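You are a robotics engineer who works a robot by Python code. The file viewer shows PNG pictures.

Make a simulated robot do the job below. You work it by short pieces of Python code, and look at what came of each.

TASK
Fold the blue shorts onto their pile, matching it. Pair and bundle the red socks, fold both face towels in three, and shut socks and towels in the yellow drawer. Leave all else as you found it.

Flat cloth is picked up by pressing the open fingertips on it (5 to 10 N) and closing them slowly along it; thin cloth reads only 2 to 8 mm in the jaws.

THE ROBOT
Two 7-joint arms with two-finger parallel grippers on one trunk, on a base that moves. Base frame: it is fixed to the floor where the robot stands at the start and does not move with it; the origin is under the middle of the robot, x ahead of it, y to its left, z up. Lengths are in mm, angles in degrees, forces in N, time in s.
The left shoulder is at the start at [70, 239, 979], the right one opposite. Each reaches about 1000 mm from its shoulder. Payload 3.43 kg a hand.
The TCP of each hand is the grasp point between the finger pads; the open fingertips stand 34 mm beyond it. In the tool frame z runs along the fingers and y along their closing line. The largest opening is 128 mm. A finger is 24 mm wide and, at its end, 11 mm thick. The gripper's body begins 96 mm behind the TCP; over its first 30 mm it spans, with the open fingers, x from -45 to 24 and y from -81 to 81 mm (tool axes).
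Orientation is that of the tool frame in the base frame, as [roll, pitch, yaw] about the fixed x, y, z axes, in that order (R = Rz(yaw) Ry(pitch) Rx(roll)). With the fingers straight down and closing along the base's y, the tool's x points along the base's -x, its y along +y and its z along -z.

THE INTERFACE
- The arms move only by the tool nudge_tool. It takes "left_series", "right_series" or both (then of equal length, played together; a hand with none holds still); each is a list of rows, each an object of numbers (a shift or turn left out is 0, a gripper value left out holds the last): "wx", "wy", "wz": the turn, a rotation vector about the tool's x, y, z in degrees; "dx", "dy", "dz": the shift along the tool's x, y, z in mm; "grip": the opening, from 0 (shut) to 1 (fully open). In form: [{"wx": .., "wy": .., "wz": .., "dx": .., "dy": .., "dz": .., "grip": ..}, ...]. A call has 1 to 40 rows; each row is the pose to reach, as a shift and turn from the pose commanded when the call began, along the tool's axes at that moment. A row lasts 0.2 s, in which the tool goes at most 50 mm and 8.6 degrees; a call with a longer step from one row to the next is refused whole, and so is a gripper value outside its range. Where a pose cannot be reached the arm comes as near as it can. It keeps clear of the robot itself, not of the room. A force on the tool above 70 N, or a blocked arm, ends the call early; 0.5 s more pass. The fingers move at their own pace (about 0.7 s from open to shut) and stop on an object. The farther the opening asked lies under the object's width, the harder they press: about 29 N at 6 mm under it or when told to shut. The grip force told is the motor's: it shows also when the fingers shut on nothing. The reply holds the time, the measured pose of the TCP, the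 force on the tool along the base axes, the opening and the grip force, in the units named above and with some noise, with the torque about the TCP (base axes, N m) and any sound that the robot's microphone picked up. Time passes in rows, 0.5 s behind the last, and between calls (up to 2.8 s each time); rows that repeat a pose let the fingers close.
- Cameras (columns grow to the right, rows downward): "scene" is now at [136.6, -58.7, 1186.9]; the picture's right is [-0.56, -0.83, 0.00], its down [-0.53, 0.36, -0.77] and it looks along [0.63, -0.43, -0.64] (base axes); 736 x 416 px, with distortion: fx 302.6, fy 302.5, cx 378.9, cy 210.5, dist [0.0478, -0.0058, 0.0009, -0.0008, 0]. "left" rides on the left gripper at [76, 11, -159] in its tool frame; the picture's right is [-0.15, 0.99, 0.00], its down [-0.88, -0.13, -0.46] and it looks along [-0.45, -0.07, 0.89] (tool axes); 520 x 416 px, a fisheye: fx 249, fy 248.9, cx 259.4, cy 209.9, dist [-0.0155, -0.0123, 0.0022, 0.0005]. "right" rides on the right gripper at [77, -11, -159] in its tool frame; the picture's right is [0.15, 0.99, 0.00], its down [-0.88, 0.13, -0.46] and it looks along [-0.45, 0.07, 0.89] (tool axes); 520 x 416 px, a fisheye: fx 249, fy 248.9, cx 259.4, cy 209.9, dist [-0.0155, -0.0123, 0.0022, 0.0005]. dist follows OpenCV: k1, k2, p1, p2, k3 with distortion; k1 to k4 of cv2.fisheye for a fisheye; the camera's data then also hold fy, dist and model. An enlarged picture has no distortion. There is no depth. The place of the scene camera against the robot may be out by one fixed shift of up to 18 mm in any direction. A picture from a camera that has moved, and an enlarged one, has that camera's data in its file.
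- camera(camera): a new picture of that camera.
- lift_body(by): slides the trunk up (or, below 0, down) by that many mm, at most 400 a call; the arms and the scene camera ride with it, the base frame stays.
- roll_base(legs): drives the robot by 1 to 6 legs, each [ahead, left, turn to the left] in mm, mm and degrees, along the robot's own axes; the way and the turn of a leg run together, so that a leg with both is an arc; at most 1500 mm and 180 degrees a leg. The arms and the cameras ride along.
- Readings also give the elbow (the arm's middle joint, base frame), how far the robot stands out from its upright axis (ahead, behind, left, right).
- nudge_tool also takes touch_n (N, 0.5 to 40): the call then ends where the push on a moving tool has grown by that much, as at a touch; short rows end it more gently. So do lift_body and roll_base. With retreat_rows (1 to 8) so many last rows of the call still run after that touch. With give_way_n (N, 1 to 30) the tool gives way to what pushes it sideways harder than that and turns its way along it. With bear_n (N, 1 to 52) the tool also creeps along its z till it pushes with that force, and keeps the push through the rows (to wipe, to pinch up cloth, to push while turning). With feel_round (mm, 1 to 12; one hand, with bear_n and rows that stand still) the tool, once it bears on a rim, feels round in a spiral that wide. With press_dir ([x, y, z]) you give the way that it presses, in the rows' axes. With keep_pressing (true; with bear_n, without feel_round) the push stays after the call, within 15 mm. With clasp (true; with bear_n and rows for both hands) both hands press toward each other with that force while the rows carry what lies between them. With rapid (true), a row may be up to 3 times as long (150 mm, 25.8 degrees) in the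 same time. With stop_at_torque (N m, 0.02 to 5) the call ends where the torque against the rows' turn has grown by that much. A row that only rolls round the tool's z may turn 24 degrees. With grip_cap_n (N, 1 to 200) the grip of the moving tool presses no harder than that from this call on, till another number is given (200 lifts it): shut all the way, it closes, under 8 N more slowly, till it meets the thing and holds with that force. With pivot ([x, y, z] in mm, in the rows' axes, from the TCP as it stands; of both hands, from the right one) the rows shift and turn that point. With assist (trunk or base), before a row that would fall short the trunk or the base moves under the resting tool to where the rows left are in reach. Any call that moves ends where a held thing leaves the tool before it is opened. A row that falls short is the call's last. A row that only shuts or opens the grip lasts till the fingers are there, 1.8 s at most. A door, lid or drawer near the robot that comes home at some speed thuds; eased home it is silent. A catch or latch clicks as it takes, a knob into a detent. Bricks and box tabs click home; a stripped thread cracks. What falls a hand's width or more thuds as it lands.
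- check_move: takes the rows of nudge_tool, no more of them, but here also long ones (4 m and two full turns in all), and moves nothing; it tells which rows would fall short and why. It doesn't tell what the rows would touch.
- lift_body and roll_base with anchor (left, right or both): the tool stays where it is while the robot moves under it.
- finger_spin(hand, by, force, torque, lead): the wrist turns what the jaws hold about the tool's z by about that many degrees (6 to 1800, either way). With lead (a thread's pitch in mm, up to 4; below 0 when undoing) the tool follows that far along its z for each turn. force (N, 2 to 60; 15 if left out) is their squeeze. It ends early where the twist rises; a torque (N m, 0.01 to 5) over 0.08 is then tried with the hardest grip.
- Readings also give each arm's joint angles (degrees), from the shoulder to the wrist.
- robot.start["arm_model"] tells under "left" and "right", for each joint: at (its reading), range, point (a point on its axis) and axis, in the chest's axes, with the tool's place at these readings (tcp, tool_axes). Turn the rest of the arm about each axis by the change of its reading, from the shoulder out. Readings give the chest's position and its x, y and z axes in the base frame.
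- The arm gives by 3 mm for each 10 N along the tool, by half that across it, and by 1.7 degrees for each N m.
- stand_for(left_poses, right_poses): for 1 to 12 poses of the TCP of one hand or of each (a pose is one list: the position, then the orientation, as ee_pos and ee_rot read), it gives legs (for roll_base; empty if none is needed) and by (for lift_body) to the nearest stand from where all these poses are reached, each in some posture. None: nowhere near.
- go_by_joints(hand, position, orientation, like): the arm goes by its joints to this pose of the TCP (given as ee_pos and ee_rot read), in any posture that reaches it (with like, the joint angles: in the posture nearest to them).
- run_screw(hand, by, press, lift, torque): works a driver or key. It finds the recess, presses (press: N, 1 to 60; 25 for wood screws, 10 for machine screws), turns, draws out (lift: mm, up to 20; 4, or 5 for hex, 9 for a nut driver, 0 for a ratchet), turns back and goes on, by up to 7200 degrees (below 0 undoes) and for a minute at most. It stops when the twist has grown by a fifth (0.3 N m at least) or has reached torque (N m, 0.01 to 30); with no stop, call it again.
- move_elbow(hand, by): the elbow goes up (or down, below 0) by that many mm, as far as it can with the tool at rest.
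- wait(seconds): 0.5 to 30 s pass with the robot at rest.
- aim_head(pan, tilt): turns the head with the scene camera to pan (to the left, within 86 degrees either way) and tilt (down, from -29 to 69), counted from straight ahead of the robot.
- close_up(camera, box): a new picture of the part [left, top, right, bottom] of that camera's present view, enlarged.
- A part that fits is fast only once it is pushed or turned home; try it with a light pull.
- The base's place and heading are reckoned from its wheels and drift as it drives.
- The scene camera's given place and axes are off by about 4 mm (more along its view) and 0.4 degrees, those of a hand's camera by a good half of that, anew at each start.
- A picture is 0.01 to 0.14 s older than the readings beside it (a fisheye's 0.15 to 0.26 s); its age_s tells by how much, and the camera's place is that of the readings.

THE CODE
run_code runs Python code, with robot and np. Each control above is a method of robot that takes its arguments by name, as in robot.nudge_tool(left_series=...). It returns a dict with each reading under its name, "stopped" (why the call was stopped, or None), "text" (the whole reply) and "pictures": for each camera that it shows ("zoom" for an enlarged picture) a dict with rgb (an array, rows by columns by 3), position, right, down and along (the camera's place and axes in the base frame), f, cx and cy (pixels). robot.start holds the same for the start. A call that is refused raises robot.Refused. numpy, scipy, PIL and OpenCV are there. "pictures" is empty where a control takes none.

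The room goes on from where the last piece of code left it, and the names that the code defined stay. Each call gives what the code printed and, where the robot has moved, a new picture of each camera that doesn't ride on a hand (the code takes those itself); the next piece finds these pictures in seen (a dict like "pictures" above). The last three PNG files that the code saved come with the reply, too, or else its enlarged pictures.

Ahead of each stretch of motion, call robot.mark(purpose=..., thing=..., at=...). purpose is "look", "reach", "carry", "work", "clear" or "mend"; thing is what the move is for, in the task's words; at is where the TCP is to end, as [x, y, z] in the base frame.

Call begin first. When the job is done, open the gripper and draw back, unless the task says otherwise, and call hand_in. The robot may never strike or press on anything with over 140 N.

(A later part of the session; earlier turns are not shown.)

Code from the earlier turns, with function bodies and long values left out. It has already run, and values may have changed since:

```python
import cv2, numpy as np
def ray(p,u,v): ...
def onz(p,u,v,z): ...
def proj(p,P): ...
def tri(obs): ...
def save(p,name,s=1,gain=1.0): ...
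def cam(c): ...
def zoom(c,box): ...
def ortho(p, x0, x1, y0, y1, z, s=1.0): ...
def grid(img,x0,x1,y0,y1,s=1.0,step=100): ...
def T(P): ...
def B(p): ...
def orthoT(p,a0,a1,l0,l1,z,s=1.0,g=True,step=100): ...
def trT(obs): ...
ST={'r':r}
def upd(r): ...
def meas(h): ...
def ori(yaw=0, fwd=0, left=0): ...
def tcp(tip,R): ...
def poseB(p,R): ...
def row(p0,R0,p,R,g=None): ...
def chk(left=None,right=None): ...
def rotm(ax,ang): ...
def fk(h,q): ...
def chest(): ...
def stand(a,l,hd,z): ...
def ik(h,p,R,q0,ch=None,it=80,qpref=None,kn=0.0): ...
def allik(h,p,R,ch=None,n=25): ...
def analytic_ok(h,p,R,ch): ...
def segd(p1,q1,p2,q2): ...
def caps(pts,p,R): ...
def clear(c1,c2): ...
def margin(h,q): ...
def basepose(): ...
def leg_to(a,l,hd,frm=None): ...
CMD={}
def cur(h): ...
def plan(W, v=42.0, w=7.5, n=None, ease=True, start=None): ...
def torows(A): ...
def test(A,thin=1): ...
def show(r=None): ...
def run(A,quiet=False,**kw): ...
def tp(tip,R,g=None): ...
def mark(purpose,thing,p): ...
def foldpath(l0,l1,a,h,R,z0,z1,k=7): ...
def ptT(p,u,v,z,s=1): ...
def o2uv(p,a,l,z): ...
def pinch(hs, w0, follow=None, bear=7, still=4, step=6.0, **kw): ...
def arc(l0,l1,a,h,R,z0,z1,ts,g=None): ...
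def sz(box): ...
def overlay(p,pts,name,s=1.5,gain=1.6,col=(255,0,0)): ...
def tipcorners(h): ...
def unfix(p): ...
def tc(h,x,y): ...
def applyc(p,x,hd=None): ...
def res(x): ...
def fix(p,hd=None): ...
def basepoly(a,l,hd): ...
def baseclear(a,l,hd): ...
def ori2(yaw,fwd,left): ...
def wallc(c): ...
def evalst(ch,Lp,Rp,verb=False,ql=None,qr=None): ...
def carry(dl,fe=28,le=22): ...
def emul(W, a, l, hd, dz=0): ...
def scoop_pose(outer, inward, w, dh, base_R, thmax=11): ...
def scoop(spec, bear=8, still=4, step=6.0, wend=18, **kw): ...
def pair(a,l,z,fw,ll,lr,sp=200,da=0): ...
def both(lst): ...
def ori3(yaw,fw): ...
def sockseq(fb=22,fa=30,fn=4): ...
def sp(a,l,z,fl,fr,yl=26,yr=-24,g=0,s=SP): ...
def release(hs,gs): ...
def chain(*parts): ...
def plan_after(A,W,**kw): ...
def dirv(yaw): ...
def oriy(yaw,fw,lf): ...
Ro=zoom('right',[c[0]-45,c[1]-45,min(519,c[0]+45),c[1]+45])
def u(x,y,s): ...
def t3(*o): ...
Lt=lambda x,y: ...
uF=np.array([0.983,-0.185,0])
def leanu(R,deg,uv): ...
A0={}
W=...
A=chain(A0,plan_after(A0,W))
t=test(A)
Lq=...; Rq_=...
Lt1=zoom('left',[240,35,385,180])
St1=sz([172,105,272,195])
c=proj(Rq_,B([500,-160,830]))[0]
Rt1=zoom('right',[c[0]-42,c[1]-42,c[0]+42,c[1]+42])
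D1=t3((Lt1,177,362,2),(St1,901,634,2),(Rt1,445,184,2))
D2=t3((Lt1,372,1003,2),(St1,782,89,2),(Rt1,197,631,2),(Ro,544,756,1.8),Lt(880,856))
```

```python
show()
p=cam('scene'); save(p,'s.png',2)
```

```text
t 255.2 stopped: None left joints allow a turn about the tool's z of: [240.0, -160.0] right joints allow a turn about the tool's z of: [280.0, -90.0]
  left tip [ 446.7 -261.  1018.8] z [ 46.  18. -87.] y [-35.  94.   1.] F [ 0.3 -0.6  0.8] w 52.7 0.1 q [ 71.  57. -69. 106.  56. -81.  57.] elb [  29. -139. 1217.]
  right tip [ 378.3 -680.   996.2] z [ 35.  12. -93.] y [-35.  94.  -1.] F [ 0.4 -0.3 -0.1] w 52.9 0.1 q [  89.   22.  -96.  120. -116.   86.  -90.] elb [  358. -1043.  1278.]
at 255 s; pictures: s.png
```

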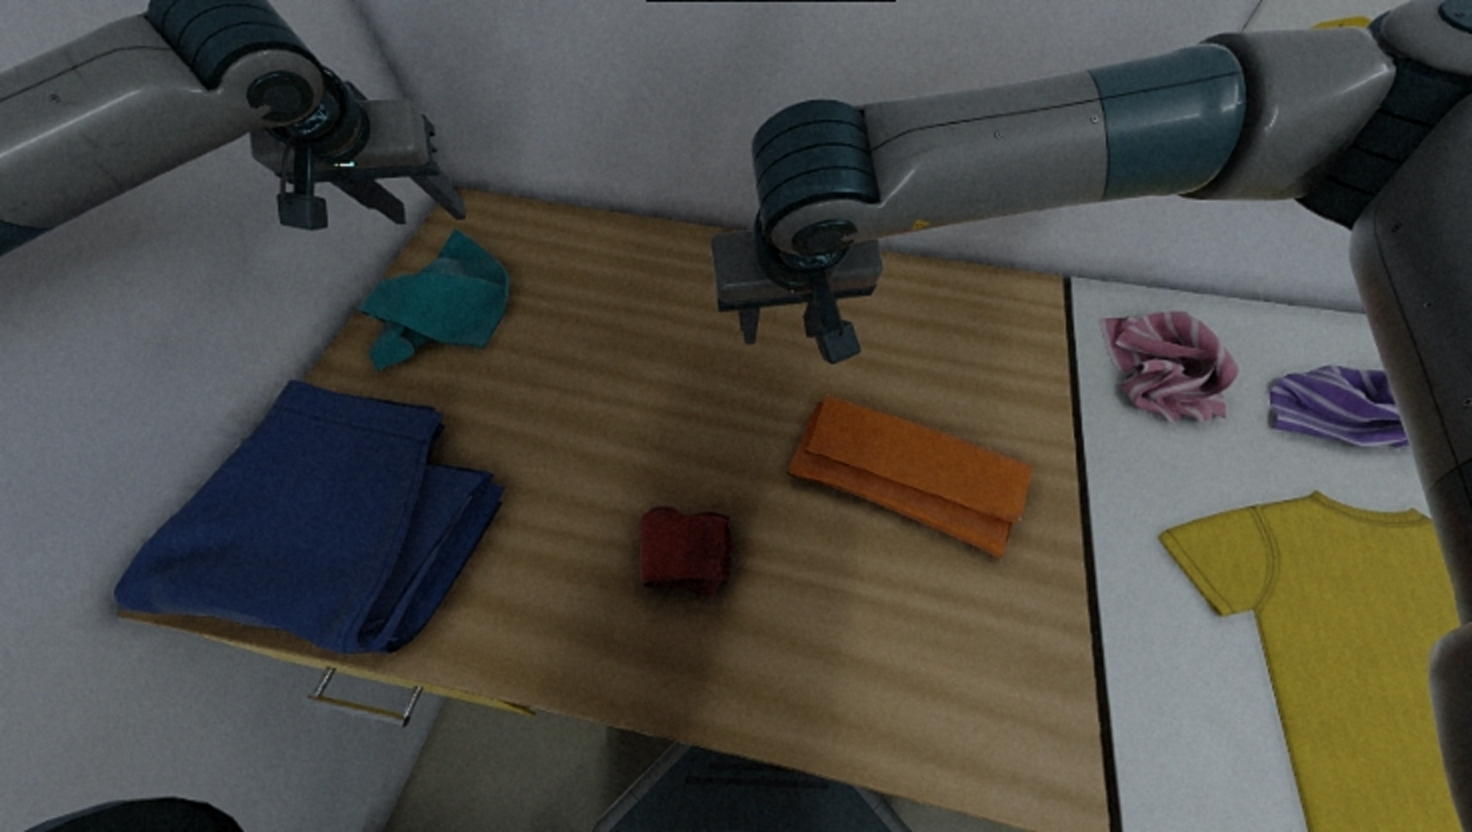

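```python
pz=sz([165,105,275,195]); save(pz,'a.png',1.5,1.5)
pl=cam('left'); save(pl,'b.png',2,1.5)
po=sz([380,185,530,295]); save(po,'c.png',1.5,1.4)
print(pz['rgb'].shape)
```

```text
(416, 736, 3)
at 255 s; pictures: a.png, b.png, c.png
```

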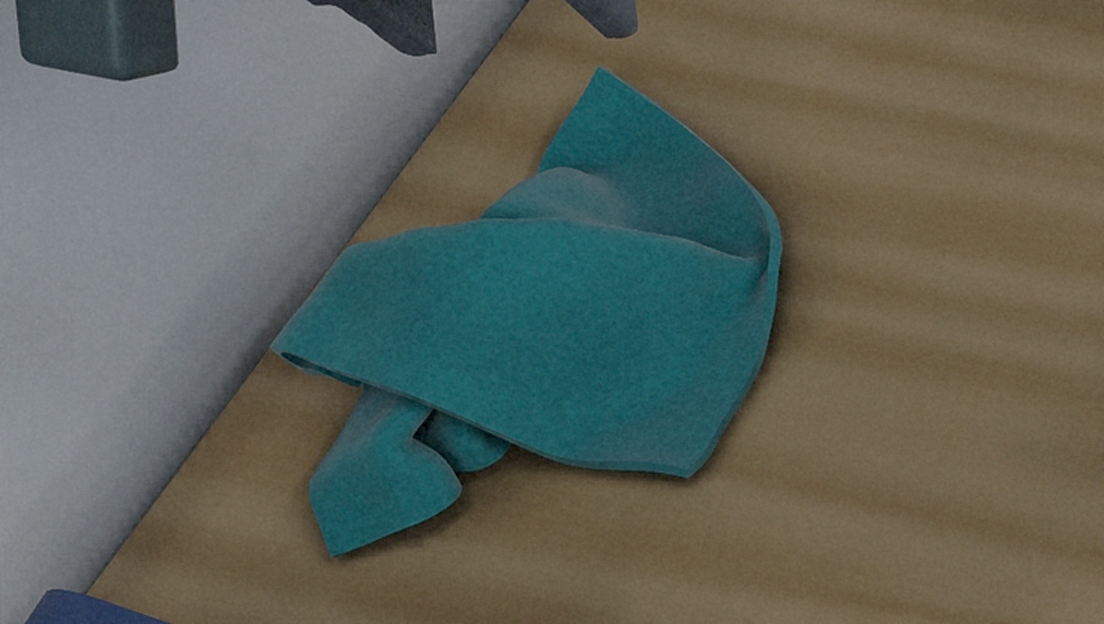

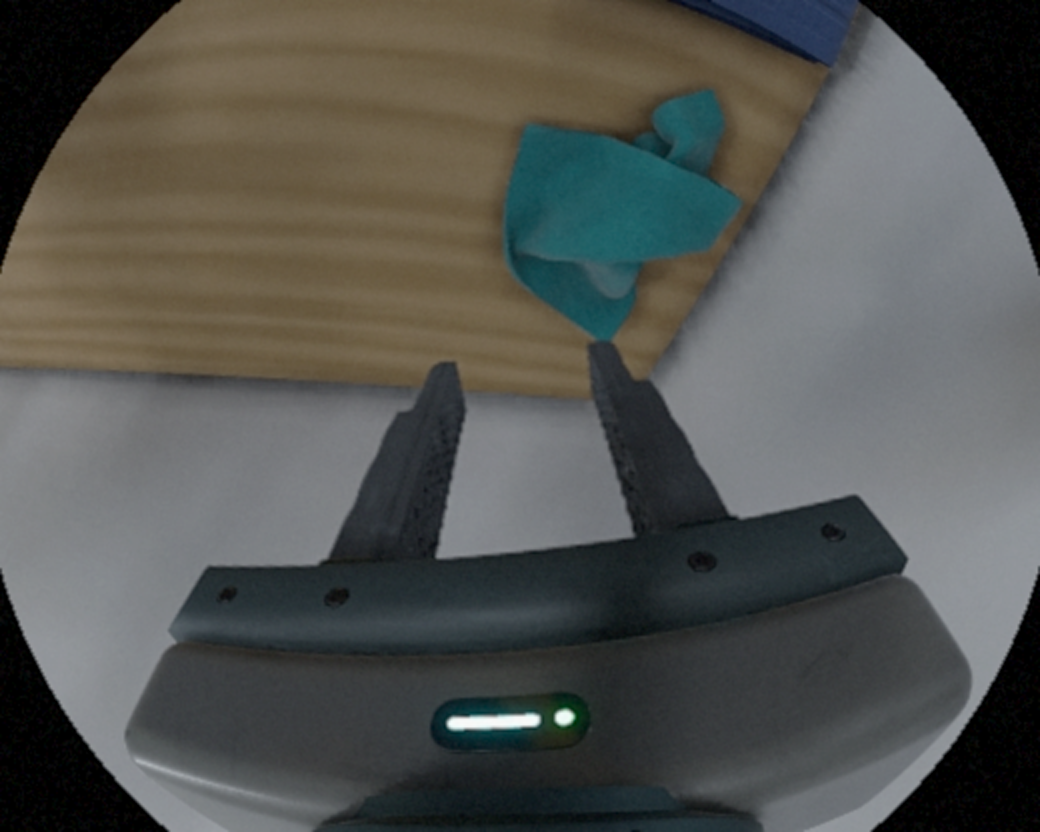

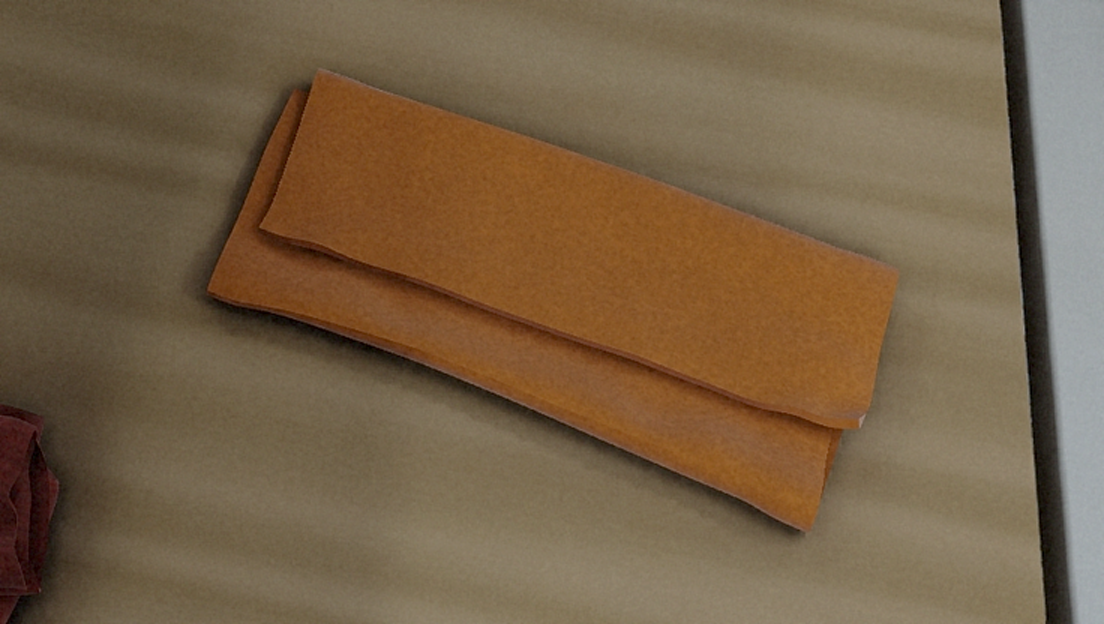

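```python
import io,contextlib
print(basepose(), chest())
gD2=np.array([618,-115,0])+32*np.array([-.91,-.41,0]); gD2[2]=812
gD1=np.array([421,-242,0])+30*np.array([np.cos(np.radians(50)),np.sin(np.radians(50)),0]); gD1[2]=812
for yr,fw in [(55,50),(-125,-50),(-125,-45),(-125,-40),(-115,-45)]:
    A=plan({'left':[tp(gD2+[0,0,60],ori3(25,40),40),tp(gD2,ori3(25,40),40)],'right':[tp(gD1+[-20,-30,60],ori3(yr,fw),40),tp(gD1,ori3(yr,fw),40)]})
    print(yr,fw,len(A['left']),test(A,2)[:700]); print()
```

```text
[-180.2 -766.1   10.6] (array([-175. , -765.9, 1289.6]), array([[ 1. , -0.2,  0. ],
       [ 0.2,  1. ,  0. ],
       [-0. , -0. ,  1. ]]))
55 50 16 right hand would fall short: row 7, 8, 9 (row 7: joint 2 at its end (1 is at the shoulder); short by 35.0 mm and 0.0 degrees; no clear posture reaches the last pose from here; it does with the base 71.0 mm ahead and 71.0 to the left; with assist the robot looks for a place from which the rows are in reach)

-125 -50 39 right hand would fall short: row 18, 19, 20 (row 18: the arm would meet the robot's body; short by 23.0 mm and 0.0 degrees; no clear posture reaches the last pose from here; it does with the base 71.0 mm ahead and 71.0 to the left; with assist the robot looks for a place from which the rows are in reach)

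-125 -45 39 right hand would fall short: row 18, 19, 20 (row 18: the arm would meet the robot's body; short by 34.0 mm and 0.0 degrees; no clear posture reaches the last pose from here; it does with the base 71.0 mm ahead and 71.0 to the left; with assist the robot looks for a place from which the rows are in reach)

-125 -40 39 right hand would fall short: row 17, 18, 19, 20 (row 17: the arm would meet the robot's body; short by 15.0 mm and 1.0 degrees; no clear posture reaches the last pose from here; it does with the base 71.0 mm ahead and 71.0 to the left; with assist the robot looks for a place from which the rows are in reach)

-115 -45 37 right hand would fall short: row 17, 18, 19 (row 17: the arm would meet the robot's body; short by 27.0 mm and 0.0 degrees; no clear posture reaches the last pose from here; it does with the base 71.0 mm ahead and 71.0 to the left; with assist the robot looks for a place from which the rows are in reach)
at 255 s; pictures: scene
```

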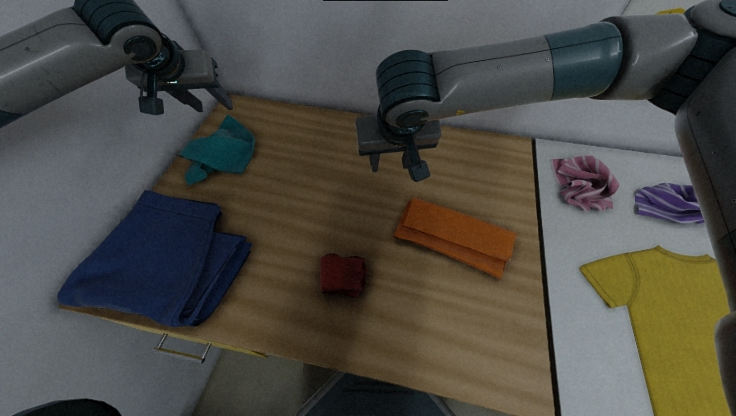

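```python
print(ST['r']['text'])
for st in [(-180,-766,10.6),(-180,-766,20),(-180,-766,30),(-190,-766,35),(-200,-766,40),(-200,-780,30),(-210,-770,35),(-220,-770,40),(-180,-740,30),(-150,-720,30),(-230,-770,45)]:
    print(st,baseclear(*st))
```

```text
clock: 255.2
left_ee_pos: [918.1, -751.8, 1048.3]
left_ee_rot: [179.6, 29.7, 121.7]
left_wrist_force: [-0.5, -0.4, 0.8]
left_moment: [0.13, -0.01, 0.06]
left_gripper_width: 52.7
left_gripper_force: 0.1
left_joint angles: [71.0, 57.1, -68.9, 106.3, 56.4, -81.2, 56.9]
left_elbow: [963.0, -332.0, 1217.0]
right_ee_pos: [496.5, -772.5, 1027.8]
right_ee_rot: [-179.6, 21.7, 122.1]
right_wrist_force: [-0.2, -0.4, -0.1]
right_moment: [0.05, 0.02, 0.03]
right_gripper_width: 52.9
right_gripper_force: 0.1
right_joint angles: [88.8, 21.5, -95.5, 120.1, -115.9, 85.6, -89.6]
right_elbow: [143.0, -836.0, 1278.0]
left joints allow a turn about the tool's z of: [240.0, -160.0]
right joints allow a turn about the tool's z of: [280.0, -90.0]
trunk travel left (down, up): [-771.0, 169.0]
robot x, y, heading: [306.3, -253.5, -67.8]
stands out: [720.0, 300.0, 670.0, 430.0]
chest position: [307.6, -258.6, 1289.6]
chest axes: [[0.3728, -0.9279, -0.0042], [0.9279, 0.3728, -0.0011], [0.0026, -0.0035, 1.0]]
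head pan, tilt: [1.9, 57.1]
(-180, -766, 10.6) (36, 39)
(-180, -766, 20) (35, 27)
(-180, -766, 30) (26, 25)
(-190, -766, 35) (12, 37)
(-200, -766, 40) (19, 49)
(-200, -780, 30) (28, 23)
(-210, -770, 35) (16, 46)
(-220, -770, 40) (23, 59)
(-180, -740, 30) (5, 47)
(-150, -720, 30) (3, 50)
(-230, -770, 45) (33, 71)
at 255 s; pictures: none, as the robot has not moved
```

```python
for st in [(-180,-766,22),(-180,-766,28)]:
  for yr,fw in [(55,50),(55,40),(-125,-45),(-125,-35)]:
    W={'left':[tp(gD2+[0,0,60],ori3(25,40),40),tp(gD2,ori3(25,40),40)],'right':[tp(gD1+[-20,-30,60],ori3(yr,fw),40),tp(gD1,ori3(yr,fw),40)]}
    A=plan(emul(W,*st))
    print(st,yr,fw,len(A['left']),test(A,2)[:400]); 
    e=evalst(stand(st[0]+5,st[1],st[2],1289.6),W['left'],W['right'],True); print(np.round(e))
```

```text
(-180, -766, 22) 55 50 13 every row is in reach
[ 59.  16. -37.  41.  28. -52.  17.] 0 [  70.   -6. -100.   66. -153.   45. -111.] 0 47 65 [ 106. -289. 1098.] [ 314. -742. 1142.]
[ 58.   9. -25.  27.  21. -43.   8.] 0 [  65.  -15. -102.   43. -150.   32. -118.] 0 27 65 [ 125. -324. 1091.] [ 263. -696. 1112.]
[ 0. 27.  8. 65.]
(-180, -766, 22) 55 40 13 every row is in reach
[ 59.  16. -37.  41.  28. -52.  17.] 0 [  76.  -10. -105.   59. -131.   45. -122.] 0 24 65 [ 106. -289. 1098.] [ 309. -713. 1182.]
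[ 58.   9. -25.  27.  21. -43.   8.] 0 [  68.  -20. -105.   32. -122.   35. -140.] 0 0 65 [ 125. -324. 1091.] [ 244. -662. 1140.]
[ 0.  0.  3. 65.]
(-180, -766, 22) -125 -45 41 every row is in reach
[ 59.  16. -37.  41.  28. -52.  17.] 0 [  60.   -8.  -79.   63. -153.   54.   45.] 0 17 65 [ 106. -289. 1098.] [ 283. -742. 1087.]
[ 58.   9. -25.  27.  21. -43.   8.] 0 [  59.  -17.  -80.   39. -150.   39.   39.] 0 -11 65 [ 125. -324. 1091.] [ 240. -690. 1088.]
[  0. -11.   6.  65.]
(-180, -766, 22) -125 -35 41 left hand would fall short: row 20, 21 (row 20: the arm would meet the other arm; short by 20.0 mm and 0.0 degrees; another posture of the arm reaches the last pose; with assist the robot looks for a place from which the rows are in reach)
right hand would fall short: row 20, 21 (row 20: the arm would meet the other arm; short by 30.0 mm and 0.0 degrees; the last pose is in reach with the trunk mo
[ 59.  16. -37.  41.  28. -52.  17.] 0 [  69.  -12.  -88.   54. -132.   55.   42.] 0 -7 65 [ 106. -289. 1098.] [ 291. -707. 1146.]
[ 58.   9. -25.  27.  21. -43.   8.] 0 [  66.  -21.  -91.   22. -120.   40.   24.] 80 -33 65 [ 125. -324. 1091.] [ 236. -658. 1134.]
[ 80. -33.   2.  65.]
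(-180, -766, 28) 55 50 16 left hand would fall short: row 7, 8, 9 (row 7: the arm is stretched; short by 11.0 mm and 0.0 degrees; the last pose is in reach with the trunk moved by -50.0 mm; with assist the robot looks for a place from which the rows are in reach)
[ 66.   3. -29.  21.  23. -45.   7.] 0 [  70.    2.  -98.   73. -156.   49. -108.] 0 46 65 [ 125. -330. 1141.] [ 342. -741. 1137.]
[ 68.  -1. -34.   4.  30. -31.   3.] 21 [  65.   -5.  -99.   54. -156.   37. -112.] 0 27 65 [ 143. -356. 1154.] [ 300. -703. 1107.]
[21. 27.  2. 65.]
(-180, -766, 28) 55 40 16 left hand would fall short: row 7, 8, 9 (row 7: the arm is stretched; short by 11.0 mm and 0.0 degrees; the last pose is in reach with the trunk moved by -50.0 mm; with assist the robot looks for a place from which the rows are in reach)
[ 66.   3. -29.  21.  23. -45.   7.] 0 [  76.   -2. -103.   67. -135.   48. -117.] 0 17 65 [ 125. -330. 1141.] [ 340. -713. 1182.]
[ 68.  -1. -34.   4.  30. -31.   3.] 21 [  70.   -9. -104.   46. -130.   38. -127.] 0 -5 65 [ 143. -356. 1154.] [ 293. -672. 1143.]
[21. -5.  2. 65.]
(-180, -766, 28) -125 -45 42 left hand would fall short: row 20, 21, 22 (row 20: the arm is stretched; short by 16.0 mm and 0.0 degrees; the last pose is in reach with the trunk moved by -50.0 mm; with assist the robot looks for a place from which the rows are in reach)
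[ 66.   3. -29.  21.  23. -45.   7.] 0 [  58.    0.  -76.   70. -156.   58.   48.] 0 8 65 [ 125. -330. 1141.] [ 307. -743. 1075.]
[ 68.  -1. -34.   4.  30. -31.   3.] 21 [  57.   -7.  -76.   51. -156.   45.   43.] 0 -18 65 [ 143. -356. 1154.] [ 271. -702. 1068.]
[ 21. -18.   2.  65.]
(-180, -766, 28) -125 -35 42 left hand would fall short: row 20, 21, 22 (row 20: the arm would meet the other arm; short by 21.0 mm and 0.0 degrees; the last pose is in reach with the trunk moved by -50.0 mm; with assist the robot looks for a place from which the rows are in reach)
right hand would fall short: row 20 (row 20: the arm would meet the other arm; short by 25.0 mm and 0.0 degrees; another posture of the arm reache
[ 66.   3. -29.  21.  23. -45.   7.] 0 [  68.   -3.  -85.   62. -136.   59.   46.] 0 -14 65 [ 125. -330. 1141.] [ 321. -711. 1136.]
[ 68.  -1. -34.   4.  30. -31.   3.] 21 [  66.  -12.  -89.   39. -131.   46.   37.] 0 -44 65 [ 143. -356. 1154.] [ 273. -662. 1124.]
[ 21. -44.   2.  65.]
at 255 s; pictures: scene
```

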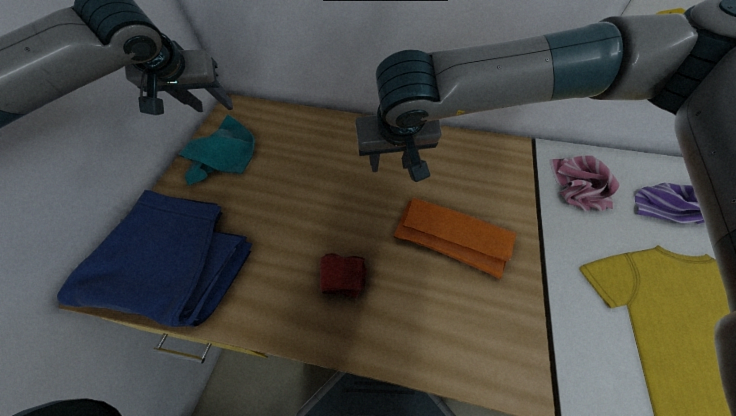

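```python
import linecache
ks=[k for k in linecache.cache if not k.startswith('/')]
print(len(ks),ks[-30:])
print(plan.__code__.co_filename)
```

```text
98 ['code68', 'code69', 'code70', 'code71', 'code72', 'code73', 'code74', 'code75', 'code76', 'code77', 'code78', 'code79', 'code80', 'code81', 'code82', 'code83', 'code84', 'code85', 'code86', 'code87', 'code88', 'code89', 'code90', 'code91', 'code92', 'code93', 'code94', 'code95', 'code96', 'code97']
code16
at 255 s; pictures: none, as the robot has not moved
```

```python
res=[]
for hd,dz in [(22,-50),(26,-70),(26,-120)]:
  for yl,fl in [(5,40),(15,40),(10,30)]:
    for yr,fr in [(-115,-45),(-115,-52),(-105,-48),(65,45)]:
        Lp=[tp(gD2,ori3(yl,fl),40)]*2; Rp=[tp(gD1,ori3(yr,fr),40)]*2
        qr=[60,-8,-79,63,-153,54,45] if yr<0 else [70,-6,-100,66,-153,45,-111]
        e=evalst(stand(-175,-766,hd,1289.6+dz),Lp,Rp,False,ql=[59,16,-37,41,28,-52,17],qr=qr)
        print(hd,dz,yl,fl,yr,fr,np.round(e))
```

```text
22 -50 5 40 -115 -45 [ 0. 53. 12. 29.]
22 -50 5 40 -115 -52 [ 0. 69. 14. 29.]
22 -50 5 40 -105 -48 [ 0. 66. 14. 29.]
22 -50 5 40 65 45 [ 0. 62. 11. 29.]
22 -50 15 40 -115 -45 [ 0. 29. 12. 47.]
22 -50 15 40 -115 -52 [ 0. 49. 14. 47.]
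22 -50 15 40 -105 -48 [ 0. 49. 14. 47.]
22 -50 15 40 65 45 [ 0. 46. 11. 47.]
22 -50 10 30 -115 -45 [17. 32.  2. 34.]
22 -50 10 30 -115 -52 [17. 53.  2. 34.]
22 -50 10 30 -105 -48 [17. 52.  2. 34.]
22 -50 10 30 65 45 [17. 63.  2. 34.]
26 -70 5 40 -115 -45 [ 0. 48. 14. 29.]
26 -70 5 40 -115 -52 [ 0. 65. 12. 29.]
26 -70 5 40 -105 -48 [ 0. 66. 14. 29.]
26 -70 5 40 65 45 [ 0. 65. 14. 29.]
26 -70 15 40 -115 -45 [ 0. 26. 19. 47.]
26 -70 15 40 -115 -52 [ 0. 44. 12. 47.]
26 -70 15 40 -105 -48 [ 0. 45. 21. 47.]
26 -70 15 40 65 45 [ 0. 44. 19. 47.]
26 -70 10 30 -115 -45 [32. 30.  2. 34.]
26 -70 10 30 -115 -52 [32. 49.  2. 34.]
26 -70 10 30 -105 -48 [32. 49.  2. 34.]
26 -70 10 30 65 45 [32. 60.  2. 34.]
26 -120 5 40 -115 -45 [ 0. 53. 20. 29.]
26 -120 5 40 -115 -52 [ 0. 68. 16. 29.]
26 -120 5 40 -105 -48 [ 0. 66. 23. 29.]
26 -120 5 40 65 45 [ 0. 53. 20. 29.]
26 -120 15 40 -115 -45 [ 0. 30. 20. 47.]
26 -120 15 40 -115 -52 [ 0. 48. 16. 47.]
26 -120 15 40 -105 -48 [ 0. 49. 23. 47.]
26 -120 15 40 65 45 [ 0. 38. 20. 47.]
26 -120 10 30 -115 -45 [19. 29.  2. 34.]
26 -120 10 30 -115 -52 [19. 48.  2. 34.]
26 -120 10 30 -105 -48 [19. 49.  2. 34.]
26 -120 10 30 65 45 [19. 56.  2. 34.]
at 255 s; pictures: none, as the robot has not moved
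```

```python
mark('reach','teal face towel',tcp(gD2,ori3(15,42)))
r=upd(robot.roll_base(legs=[[0,0,13.4]],anchor='left')); CMD.clear(); show(); print(basepose())
if not r['stopped']:
    r=upd(robot.lift_body(by=-80)); CMD.clear(); show(); print(chest()[0])
pl=zoom('left',[200,20,420,196]); save(pl,'b.png',2,1.5)
pz=cam('scene'); save(pz,'a.png',2,1.4)
```

```text
t 257.8 stopped: None
  left tip [ 445.  -258.1 1018.6] z [ 47.  18. -87.] y [-35.  94.   0.] F [ 0.4 -0.1  0.4] w 52.7 0.1 q [ 74.  37. -71.  95.  54. -81.  51.] elb [  12. -166. 1203.]
  right tip [ 342.1 -550.8  995.3] z [ 31.  20. -93.] y [-56.  83.  -1.] F [ 0.  -0.8  0.3] w 52.9 0.1 q [  89.   21.  -96.  120. -116.   86.  -90.] elb [ 408. -908. 1278.]
[-178.  -768.4   23.7]
t 259.4 stopped: None
  left tip [ 444.6 -258.7  939.7] z [ 47.  18. -87.] y [-35.  94.   0.] F [ 0.6 -0.4  0.5] w 52.7 0.1 q [ 74.  37. -71.  95.  55. -81.  51.] elb [  12. -166. 1124.]
  right tip [ 341.7 -551.5  916.4] z [ 31.  20. -93.] y [-56.  83.  -1.] F [ 0.8 -0.6  0.5] w 52.9 0.2 q [  89.   22.  -96.  120. -116.   86.  -90.] elb [ 408. -909. 1199.]
[-175.6 -765.5 1210. ]
at 259 s; pictures: scene, b.png, a.png
```

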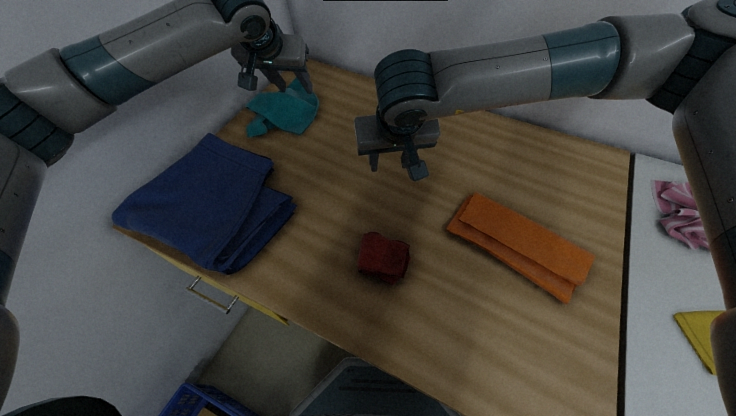

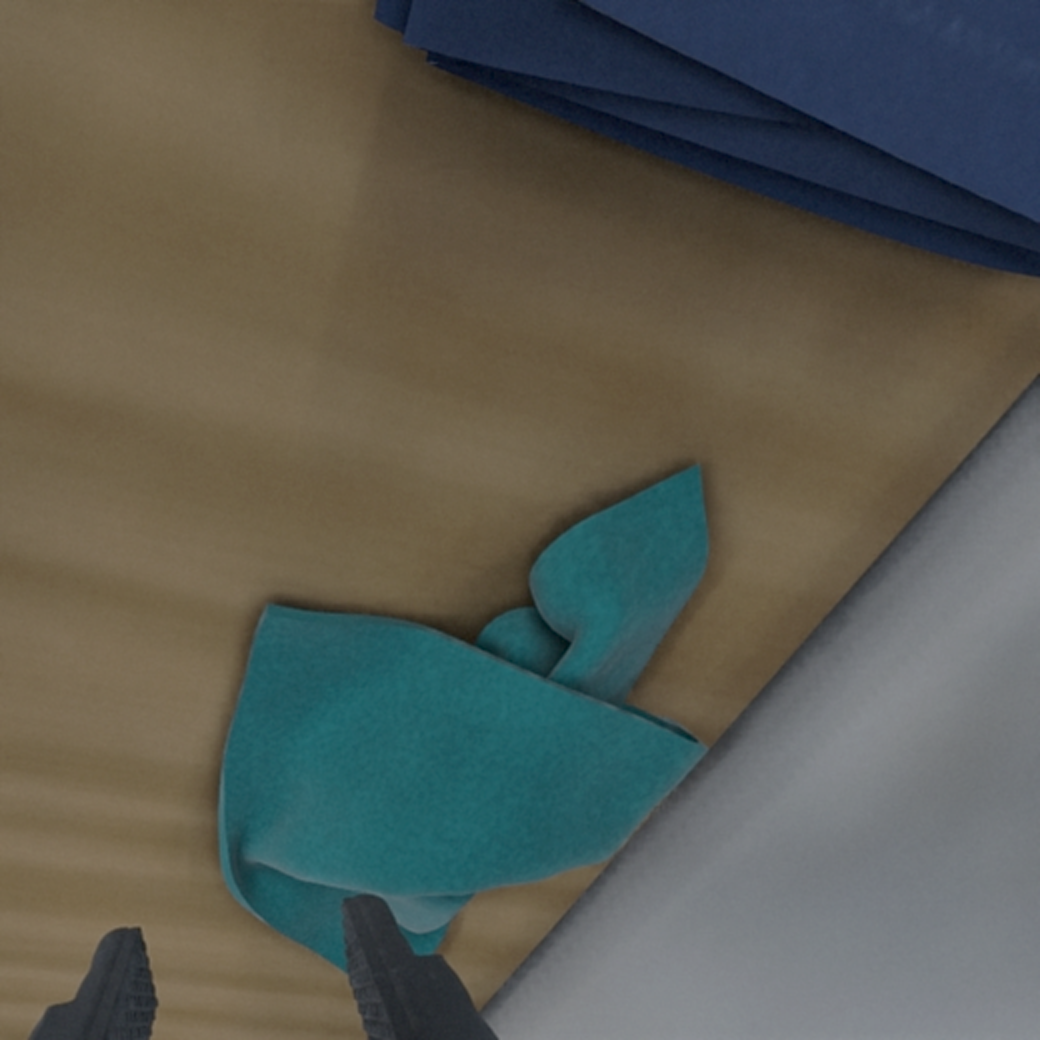

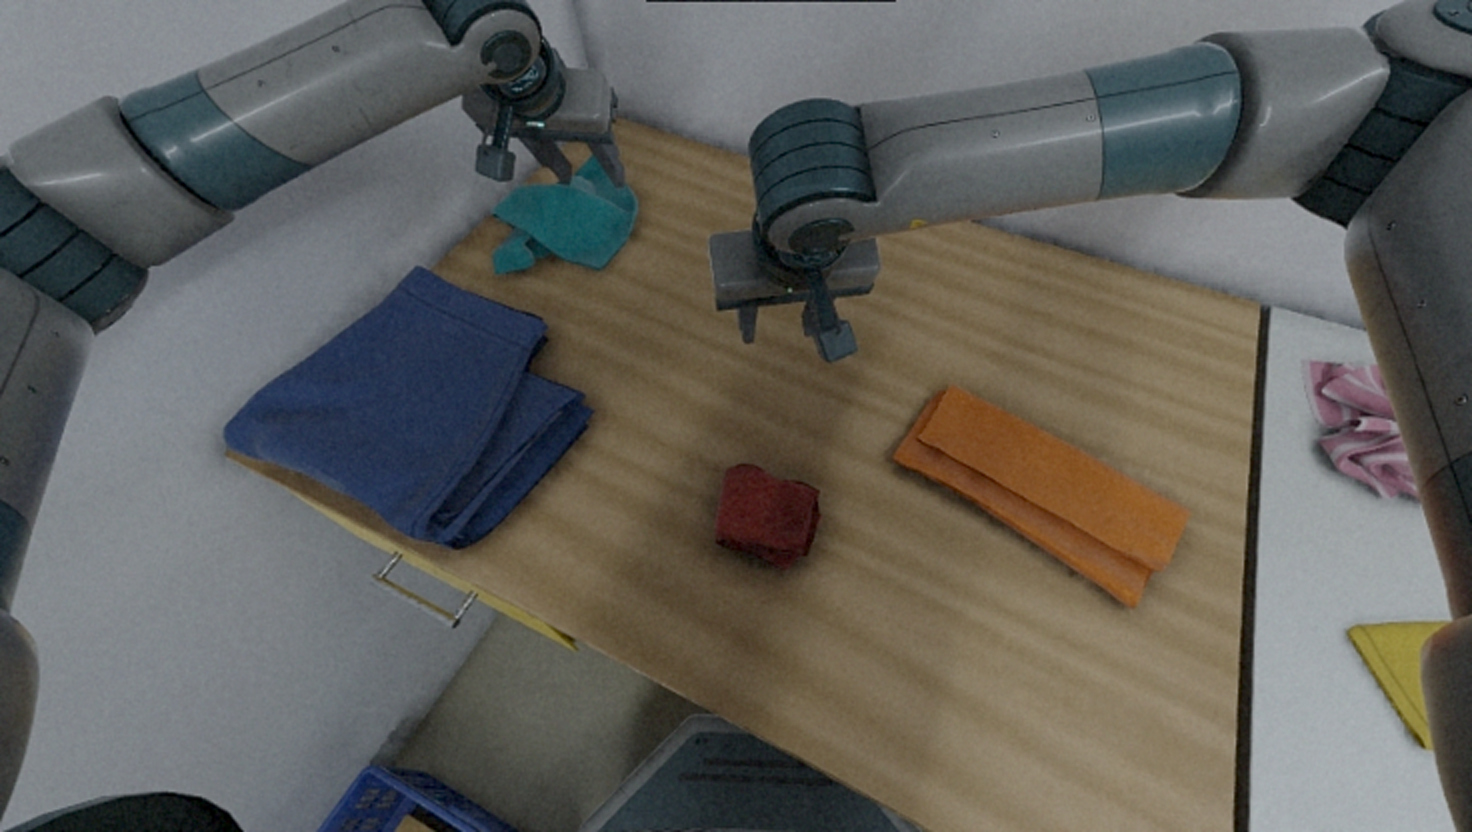

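```python
def bv(b): return np.array([np.cos(np.radians(b)),np.sin(np.radians(b)),0.])
def ol(yaw,tilt,bear): return leanu(ori(yaw),tilt,bv(bear))
print('D1 now',ptT(pl,268,604,803.5,2),'D3',ptT(pl,700,463,803.5,2))
RL2=ori3(16,42); RR1=ol(-118,47,62)
hl=gD2+[-22,-6,48]; hr=gD1+[-14,-26,34]
W={'left':[tp([480,-215,925],ori3(19,34),48),tp([530,-165,900],ori3(17,39),44),tp(hl,RL2,42)],
   'right':[tp([370,-470,905],ol(-18,30,45),48),tp([398,-370,885],ol(-70,40,56),44),tp(hr,RR1,40)]}
A=plan(W); t=test(A); print(len(A['left']),t,np.array(evalst(chest(),W['left'],W['right'],True)))
if t.startswith('every'):
    run(A)
    Lh=cam('left'); Rh=cam('right'); save(Lh,'a.png',2,1.6); save(Rh,'b.png',2,1.6); Zh=sz([220,50,350,150]); save(Zh,'c.png',1.5,1.6)
```

```text
D1 now [ 420.  -241.6  803.5] D3 [ 351.  -117.6  803.5]
[ 64.  32. -54.  86.  45. -80.  36.] 0 [  85.   18.  -96.  111. -126.   77.  -39.] 0 122 107 [  20. -189. 1059.] [ 402. -876. 1174.]
[ 61.  28. -48.  71.  41. -69.  23.] 0 [  73.   12.  -86.   97. -140.   69.    4.] 0 119 87 [  37. -212. 1040.] [ 378. -843. 1090.]
[ 60.  22. -42.  56.  39. -58.  12.] 0 [  64.   -2.  -78.   70. -146.   53.   39.] 0 59 56 [  62. -243. 1027.] [ 318. -757. 1032.]
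24 every row is in reach [ 0.  58.8 18.  55.8]
t 265.6 stopped: None left joints allow a turn about the tool's z of: [200.0, -210.0] right joints allow a turn about the tool's z of: [160.0, -280.0]
  left tip [ 566.6 -132.5  858.5] z [ 64.  18. -74.] y [-27.  96.   0.] F [ 0.2 -1.6  0.6] w 42.8 0.1 q [ 70.  29. -70.  57.  54. -48.  24.] elb [  52. -208. 1086.]
  right tip [ 426.4 -243.2  845.2] z [ 34.  64. -68.] y [ 88. -47.  -0.] F [ 0.9 -1.8  0.2] w 42.8 0.0 q [  55.   -6.  -61.   70. -155.   60.   26.] elb [ 278. -751.  981.]
at 266 s; pictures: scene, a.png, b.png, c.png
```

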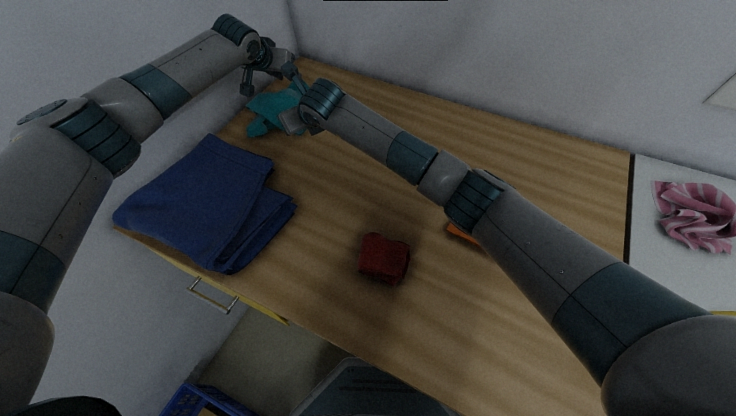

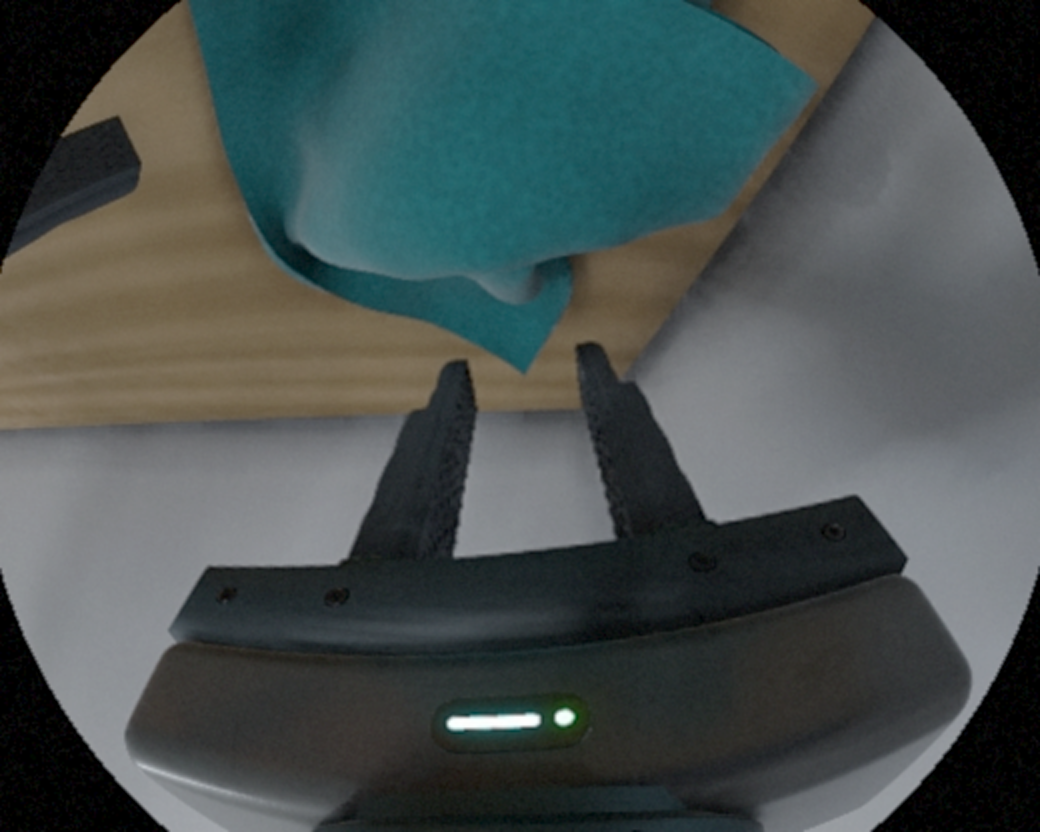

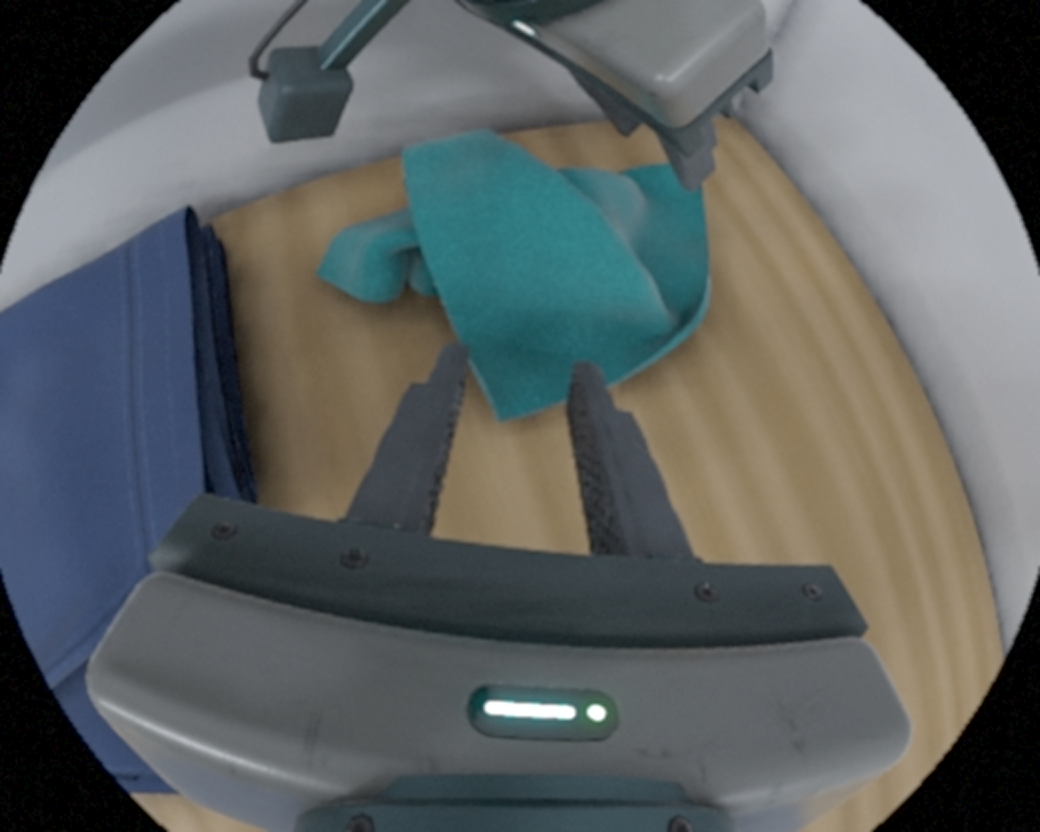

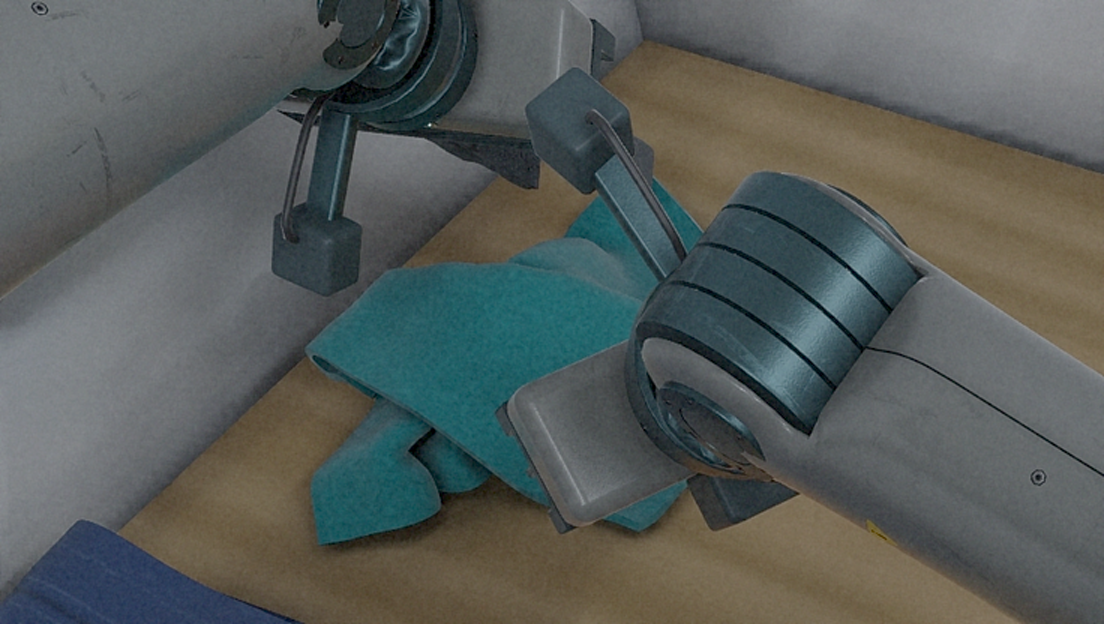

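```python
print('D2 proj L',proj(Lh,B([618,-115,830]))*2, 'ptT',ptT(Lh,527,374,830,2), t3((Lh,527,374,2),(Lq,*(proj(Lq,B([618,-115,830])).ravel()*1.8),1.8)))
print('D1',ptT(Rh,502,420,803.5,2),'edges',ptT(Rh,566,403,804,2),ptT(Rh,470,355,804,2))
print('D2 edges',[ptT(Lh,x,y,z,2) for x,y,z in [(435,325,825),(566,305,822),(572,262,812),(520,300,835)]])
print('R edges',[ptT(Rh,x,y,z,2) for x,y,z in [(706,220,823),(670,165,820),(632,170,812)]], 'bump',t3((Lh,515,298,2),(Rh,635,190,2)))
save(zoom('left',[190,110,330,222]),'a.png',1.6,1.6); save(zoom('right',[270,55,400,159]),'b.png',1.6,1.6)
```

```text
D2 proj L [[528.3 368.9]] ptT [ 623.5 -115.   830. ] (array([ 612.7, -118. ,  835.1]), [0.6, 0.6])
D1 [ 421.  -246.2  803.5] edges [ 454.5 -249.   804. ] [ 418.4 -207.8  804. ]
D2 edges [array([ 580.6, -166. ,  825. ]), array([ 568. , -105.6,  822. ]), array([ 548.2, -106.2,  812. ]), array([ 546.6, -132.5,  835. ])]
R edges [array([ 588.2, -170.7,  823. ]), array([ 595.8, -115.8,  820. ]), array([ 569.9, -109.2,  812. ])] bump (array([ 555.5, -133.8,  823.5]), [3.8, 3.8])
at 266 s; pictures: a.png, b.png
```

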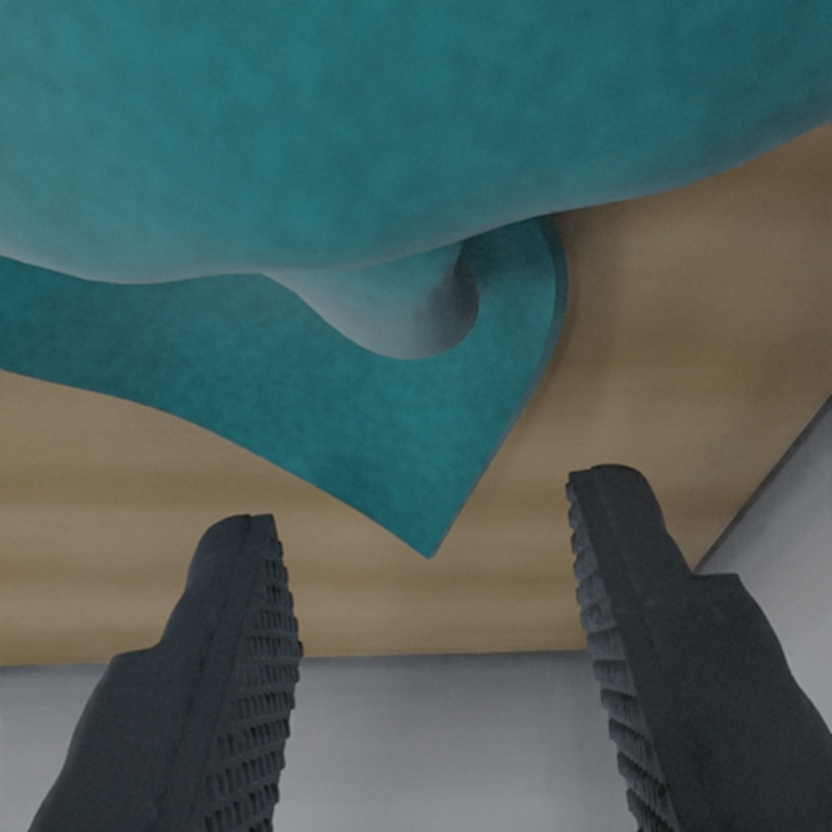

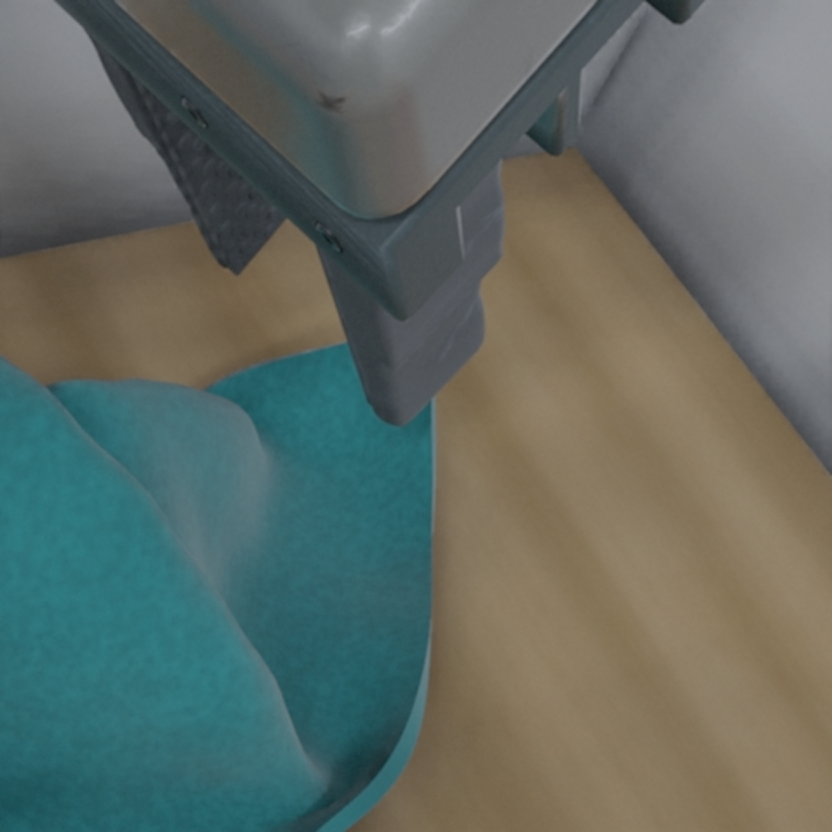

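```python
gl=np.array([602,-124.5,815.5]); gr=np.array([447,-215,816.])
A=plan({'left':[tp(gl+[-8,-2,22],RL2,38),tp(gl,RL2,37)],'right':[tp(gr+[-7,-10,14],RR1,38),tp(gr,RR1,37)]},v=18); t=test(A); print(len(A['left']),t)
if t.startswith('every'):
    run(A)
    save(zoom('left',[190,110,330,222]),'a.png',1.4,1.6); save(zoom('right',[190,120,330,232]),'b.png',1.4,1.6)
```

```text
6 every row is in reach
t 267.9 stopped: None left joints allow a turn about the tool's z of: [180.0, -170.0] right joints allow a turn about the tool's z of: [160.0, -260.0]
  left tip [ 602.1 -123.6  815. ] z [ 64.  18. -74.] y [-27.  96.   0.] F [ 0.4 -1.1  0.2] w 38.9 0.0 q [ 70.  19. -68.  36.  60. -41.  10.] elb [ 102. -261. 1077.]
  right tip [ 447.7 -213.1  815.5] z [ 34.  64. -68.] y [ 88. -47.  -0.] F [ 0.8 -2.4  0.3] w 38.9 0.1 q [  60.   -9.  -69.   55. -148.   48.   27.] elb [ 279. -721. 1012.]
at 268 s; pictures: scene, a.png, b.png
```

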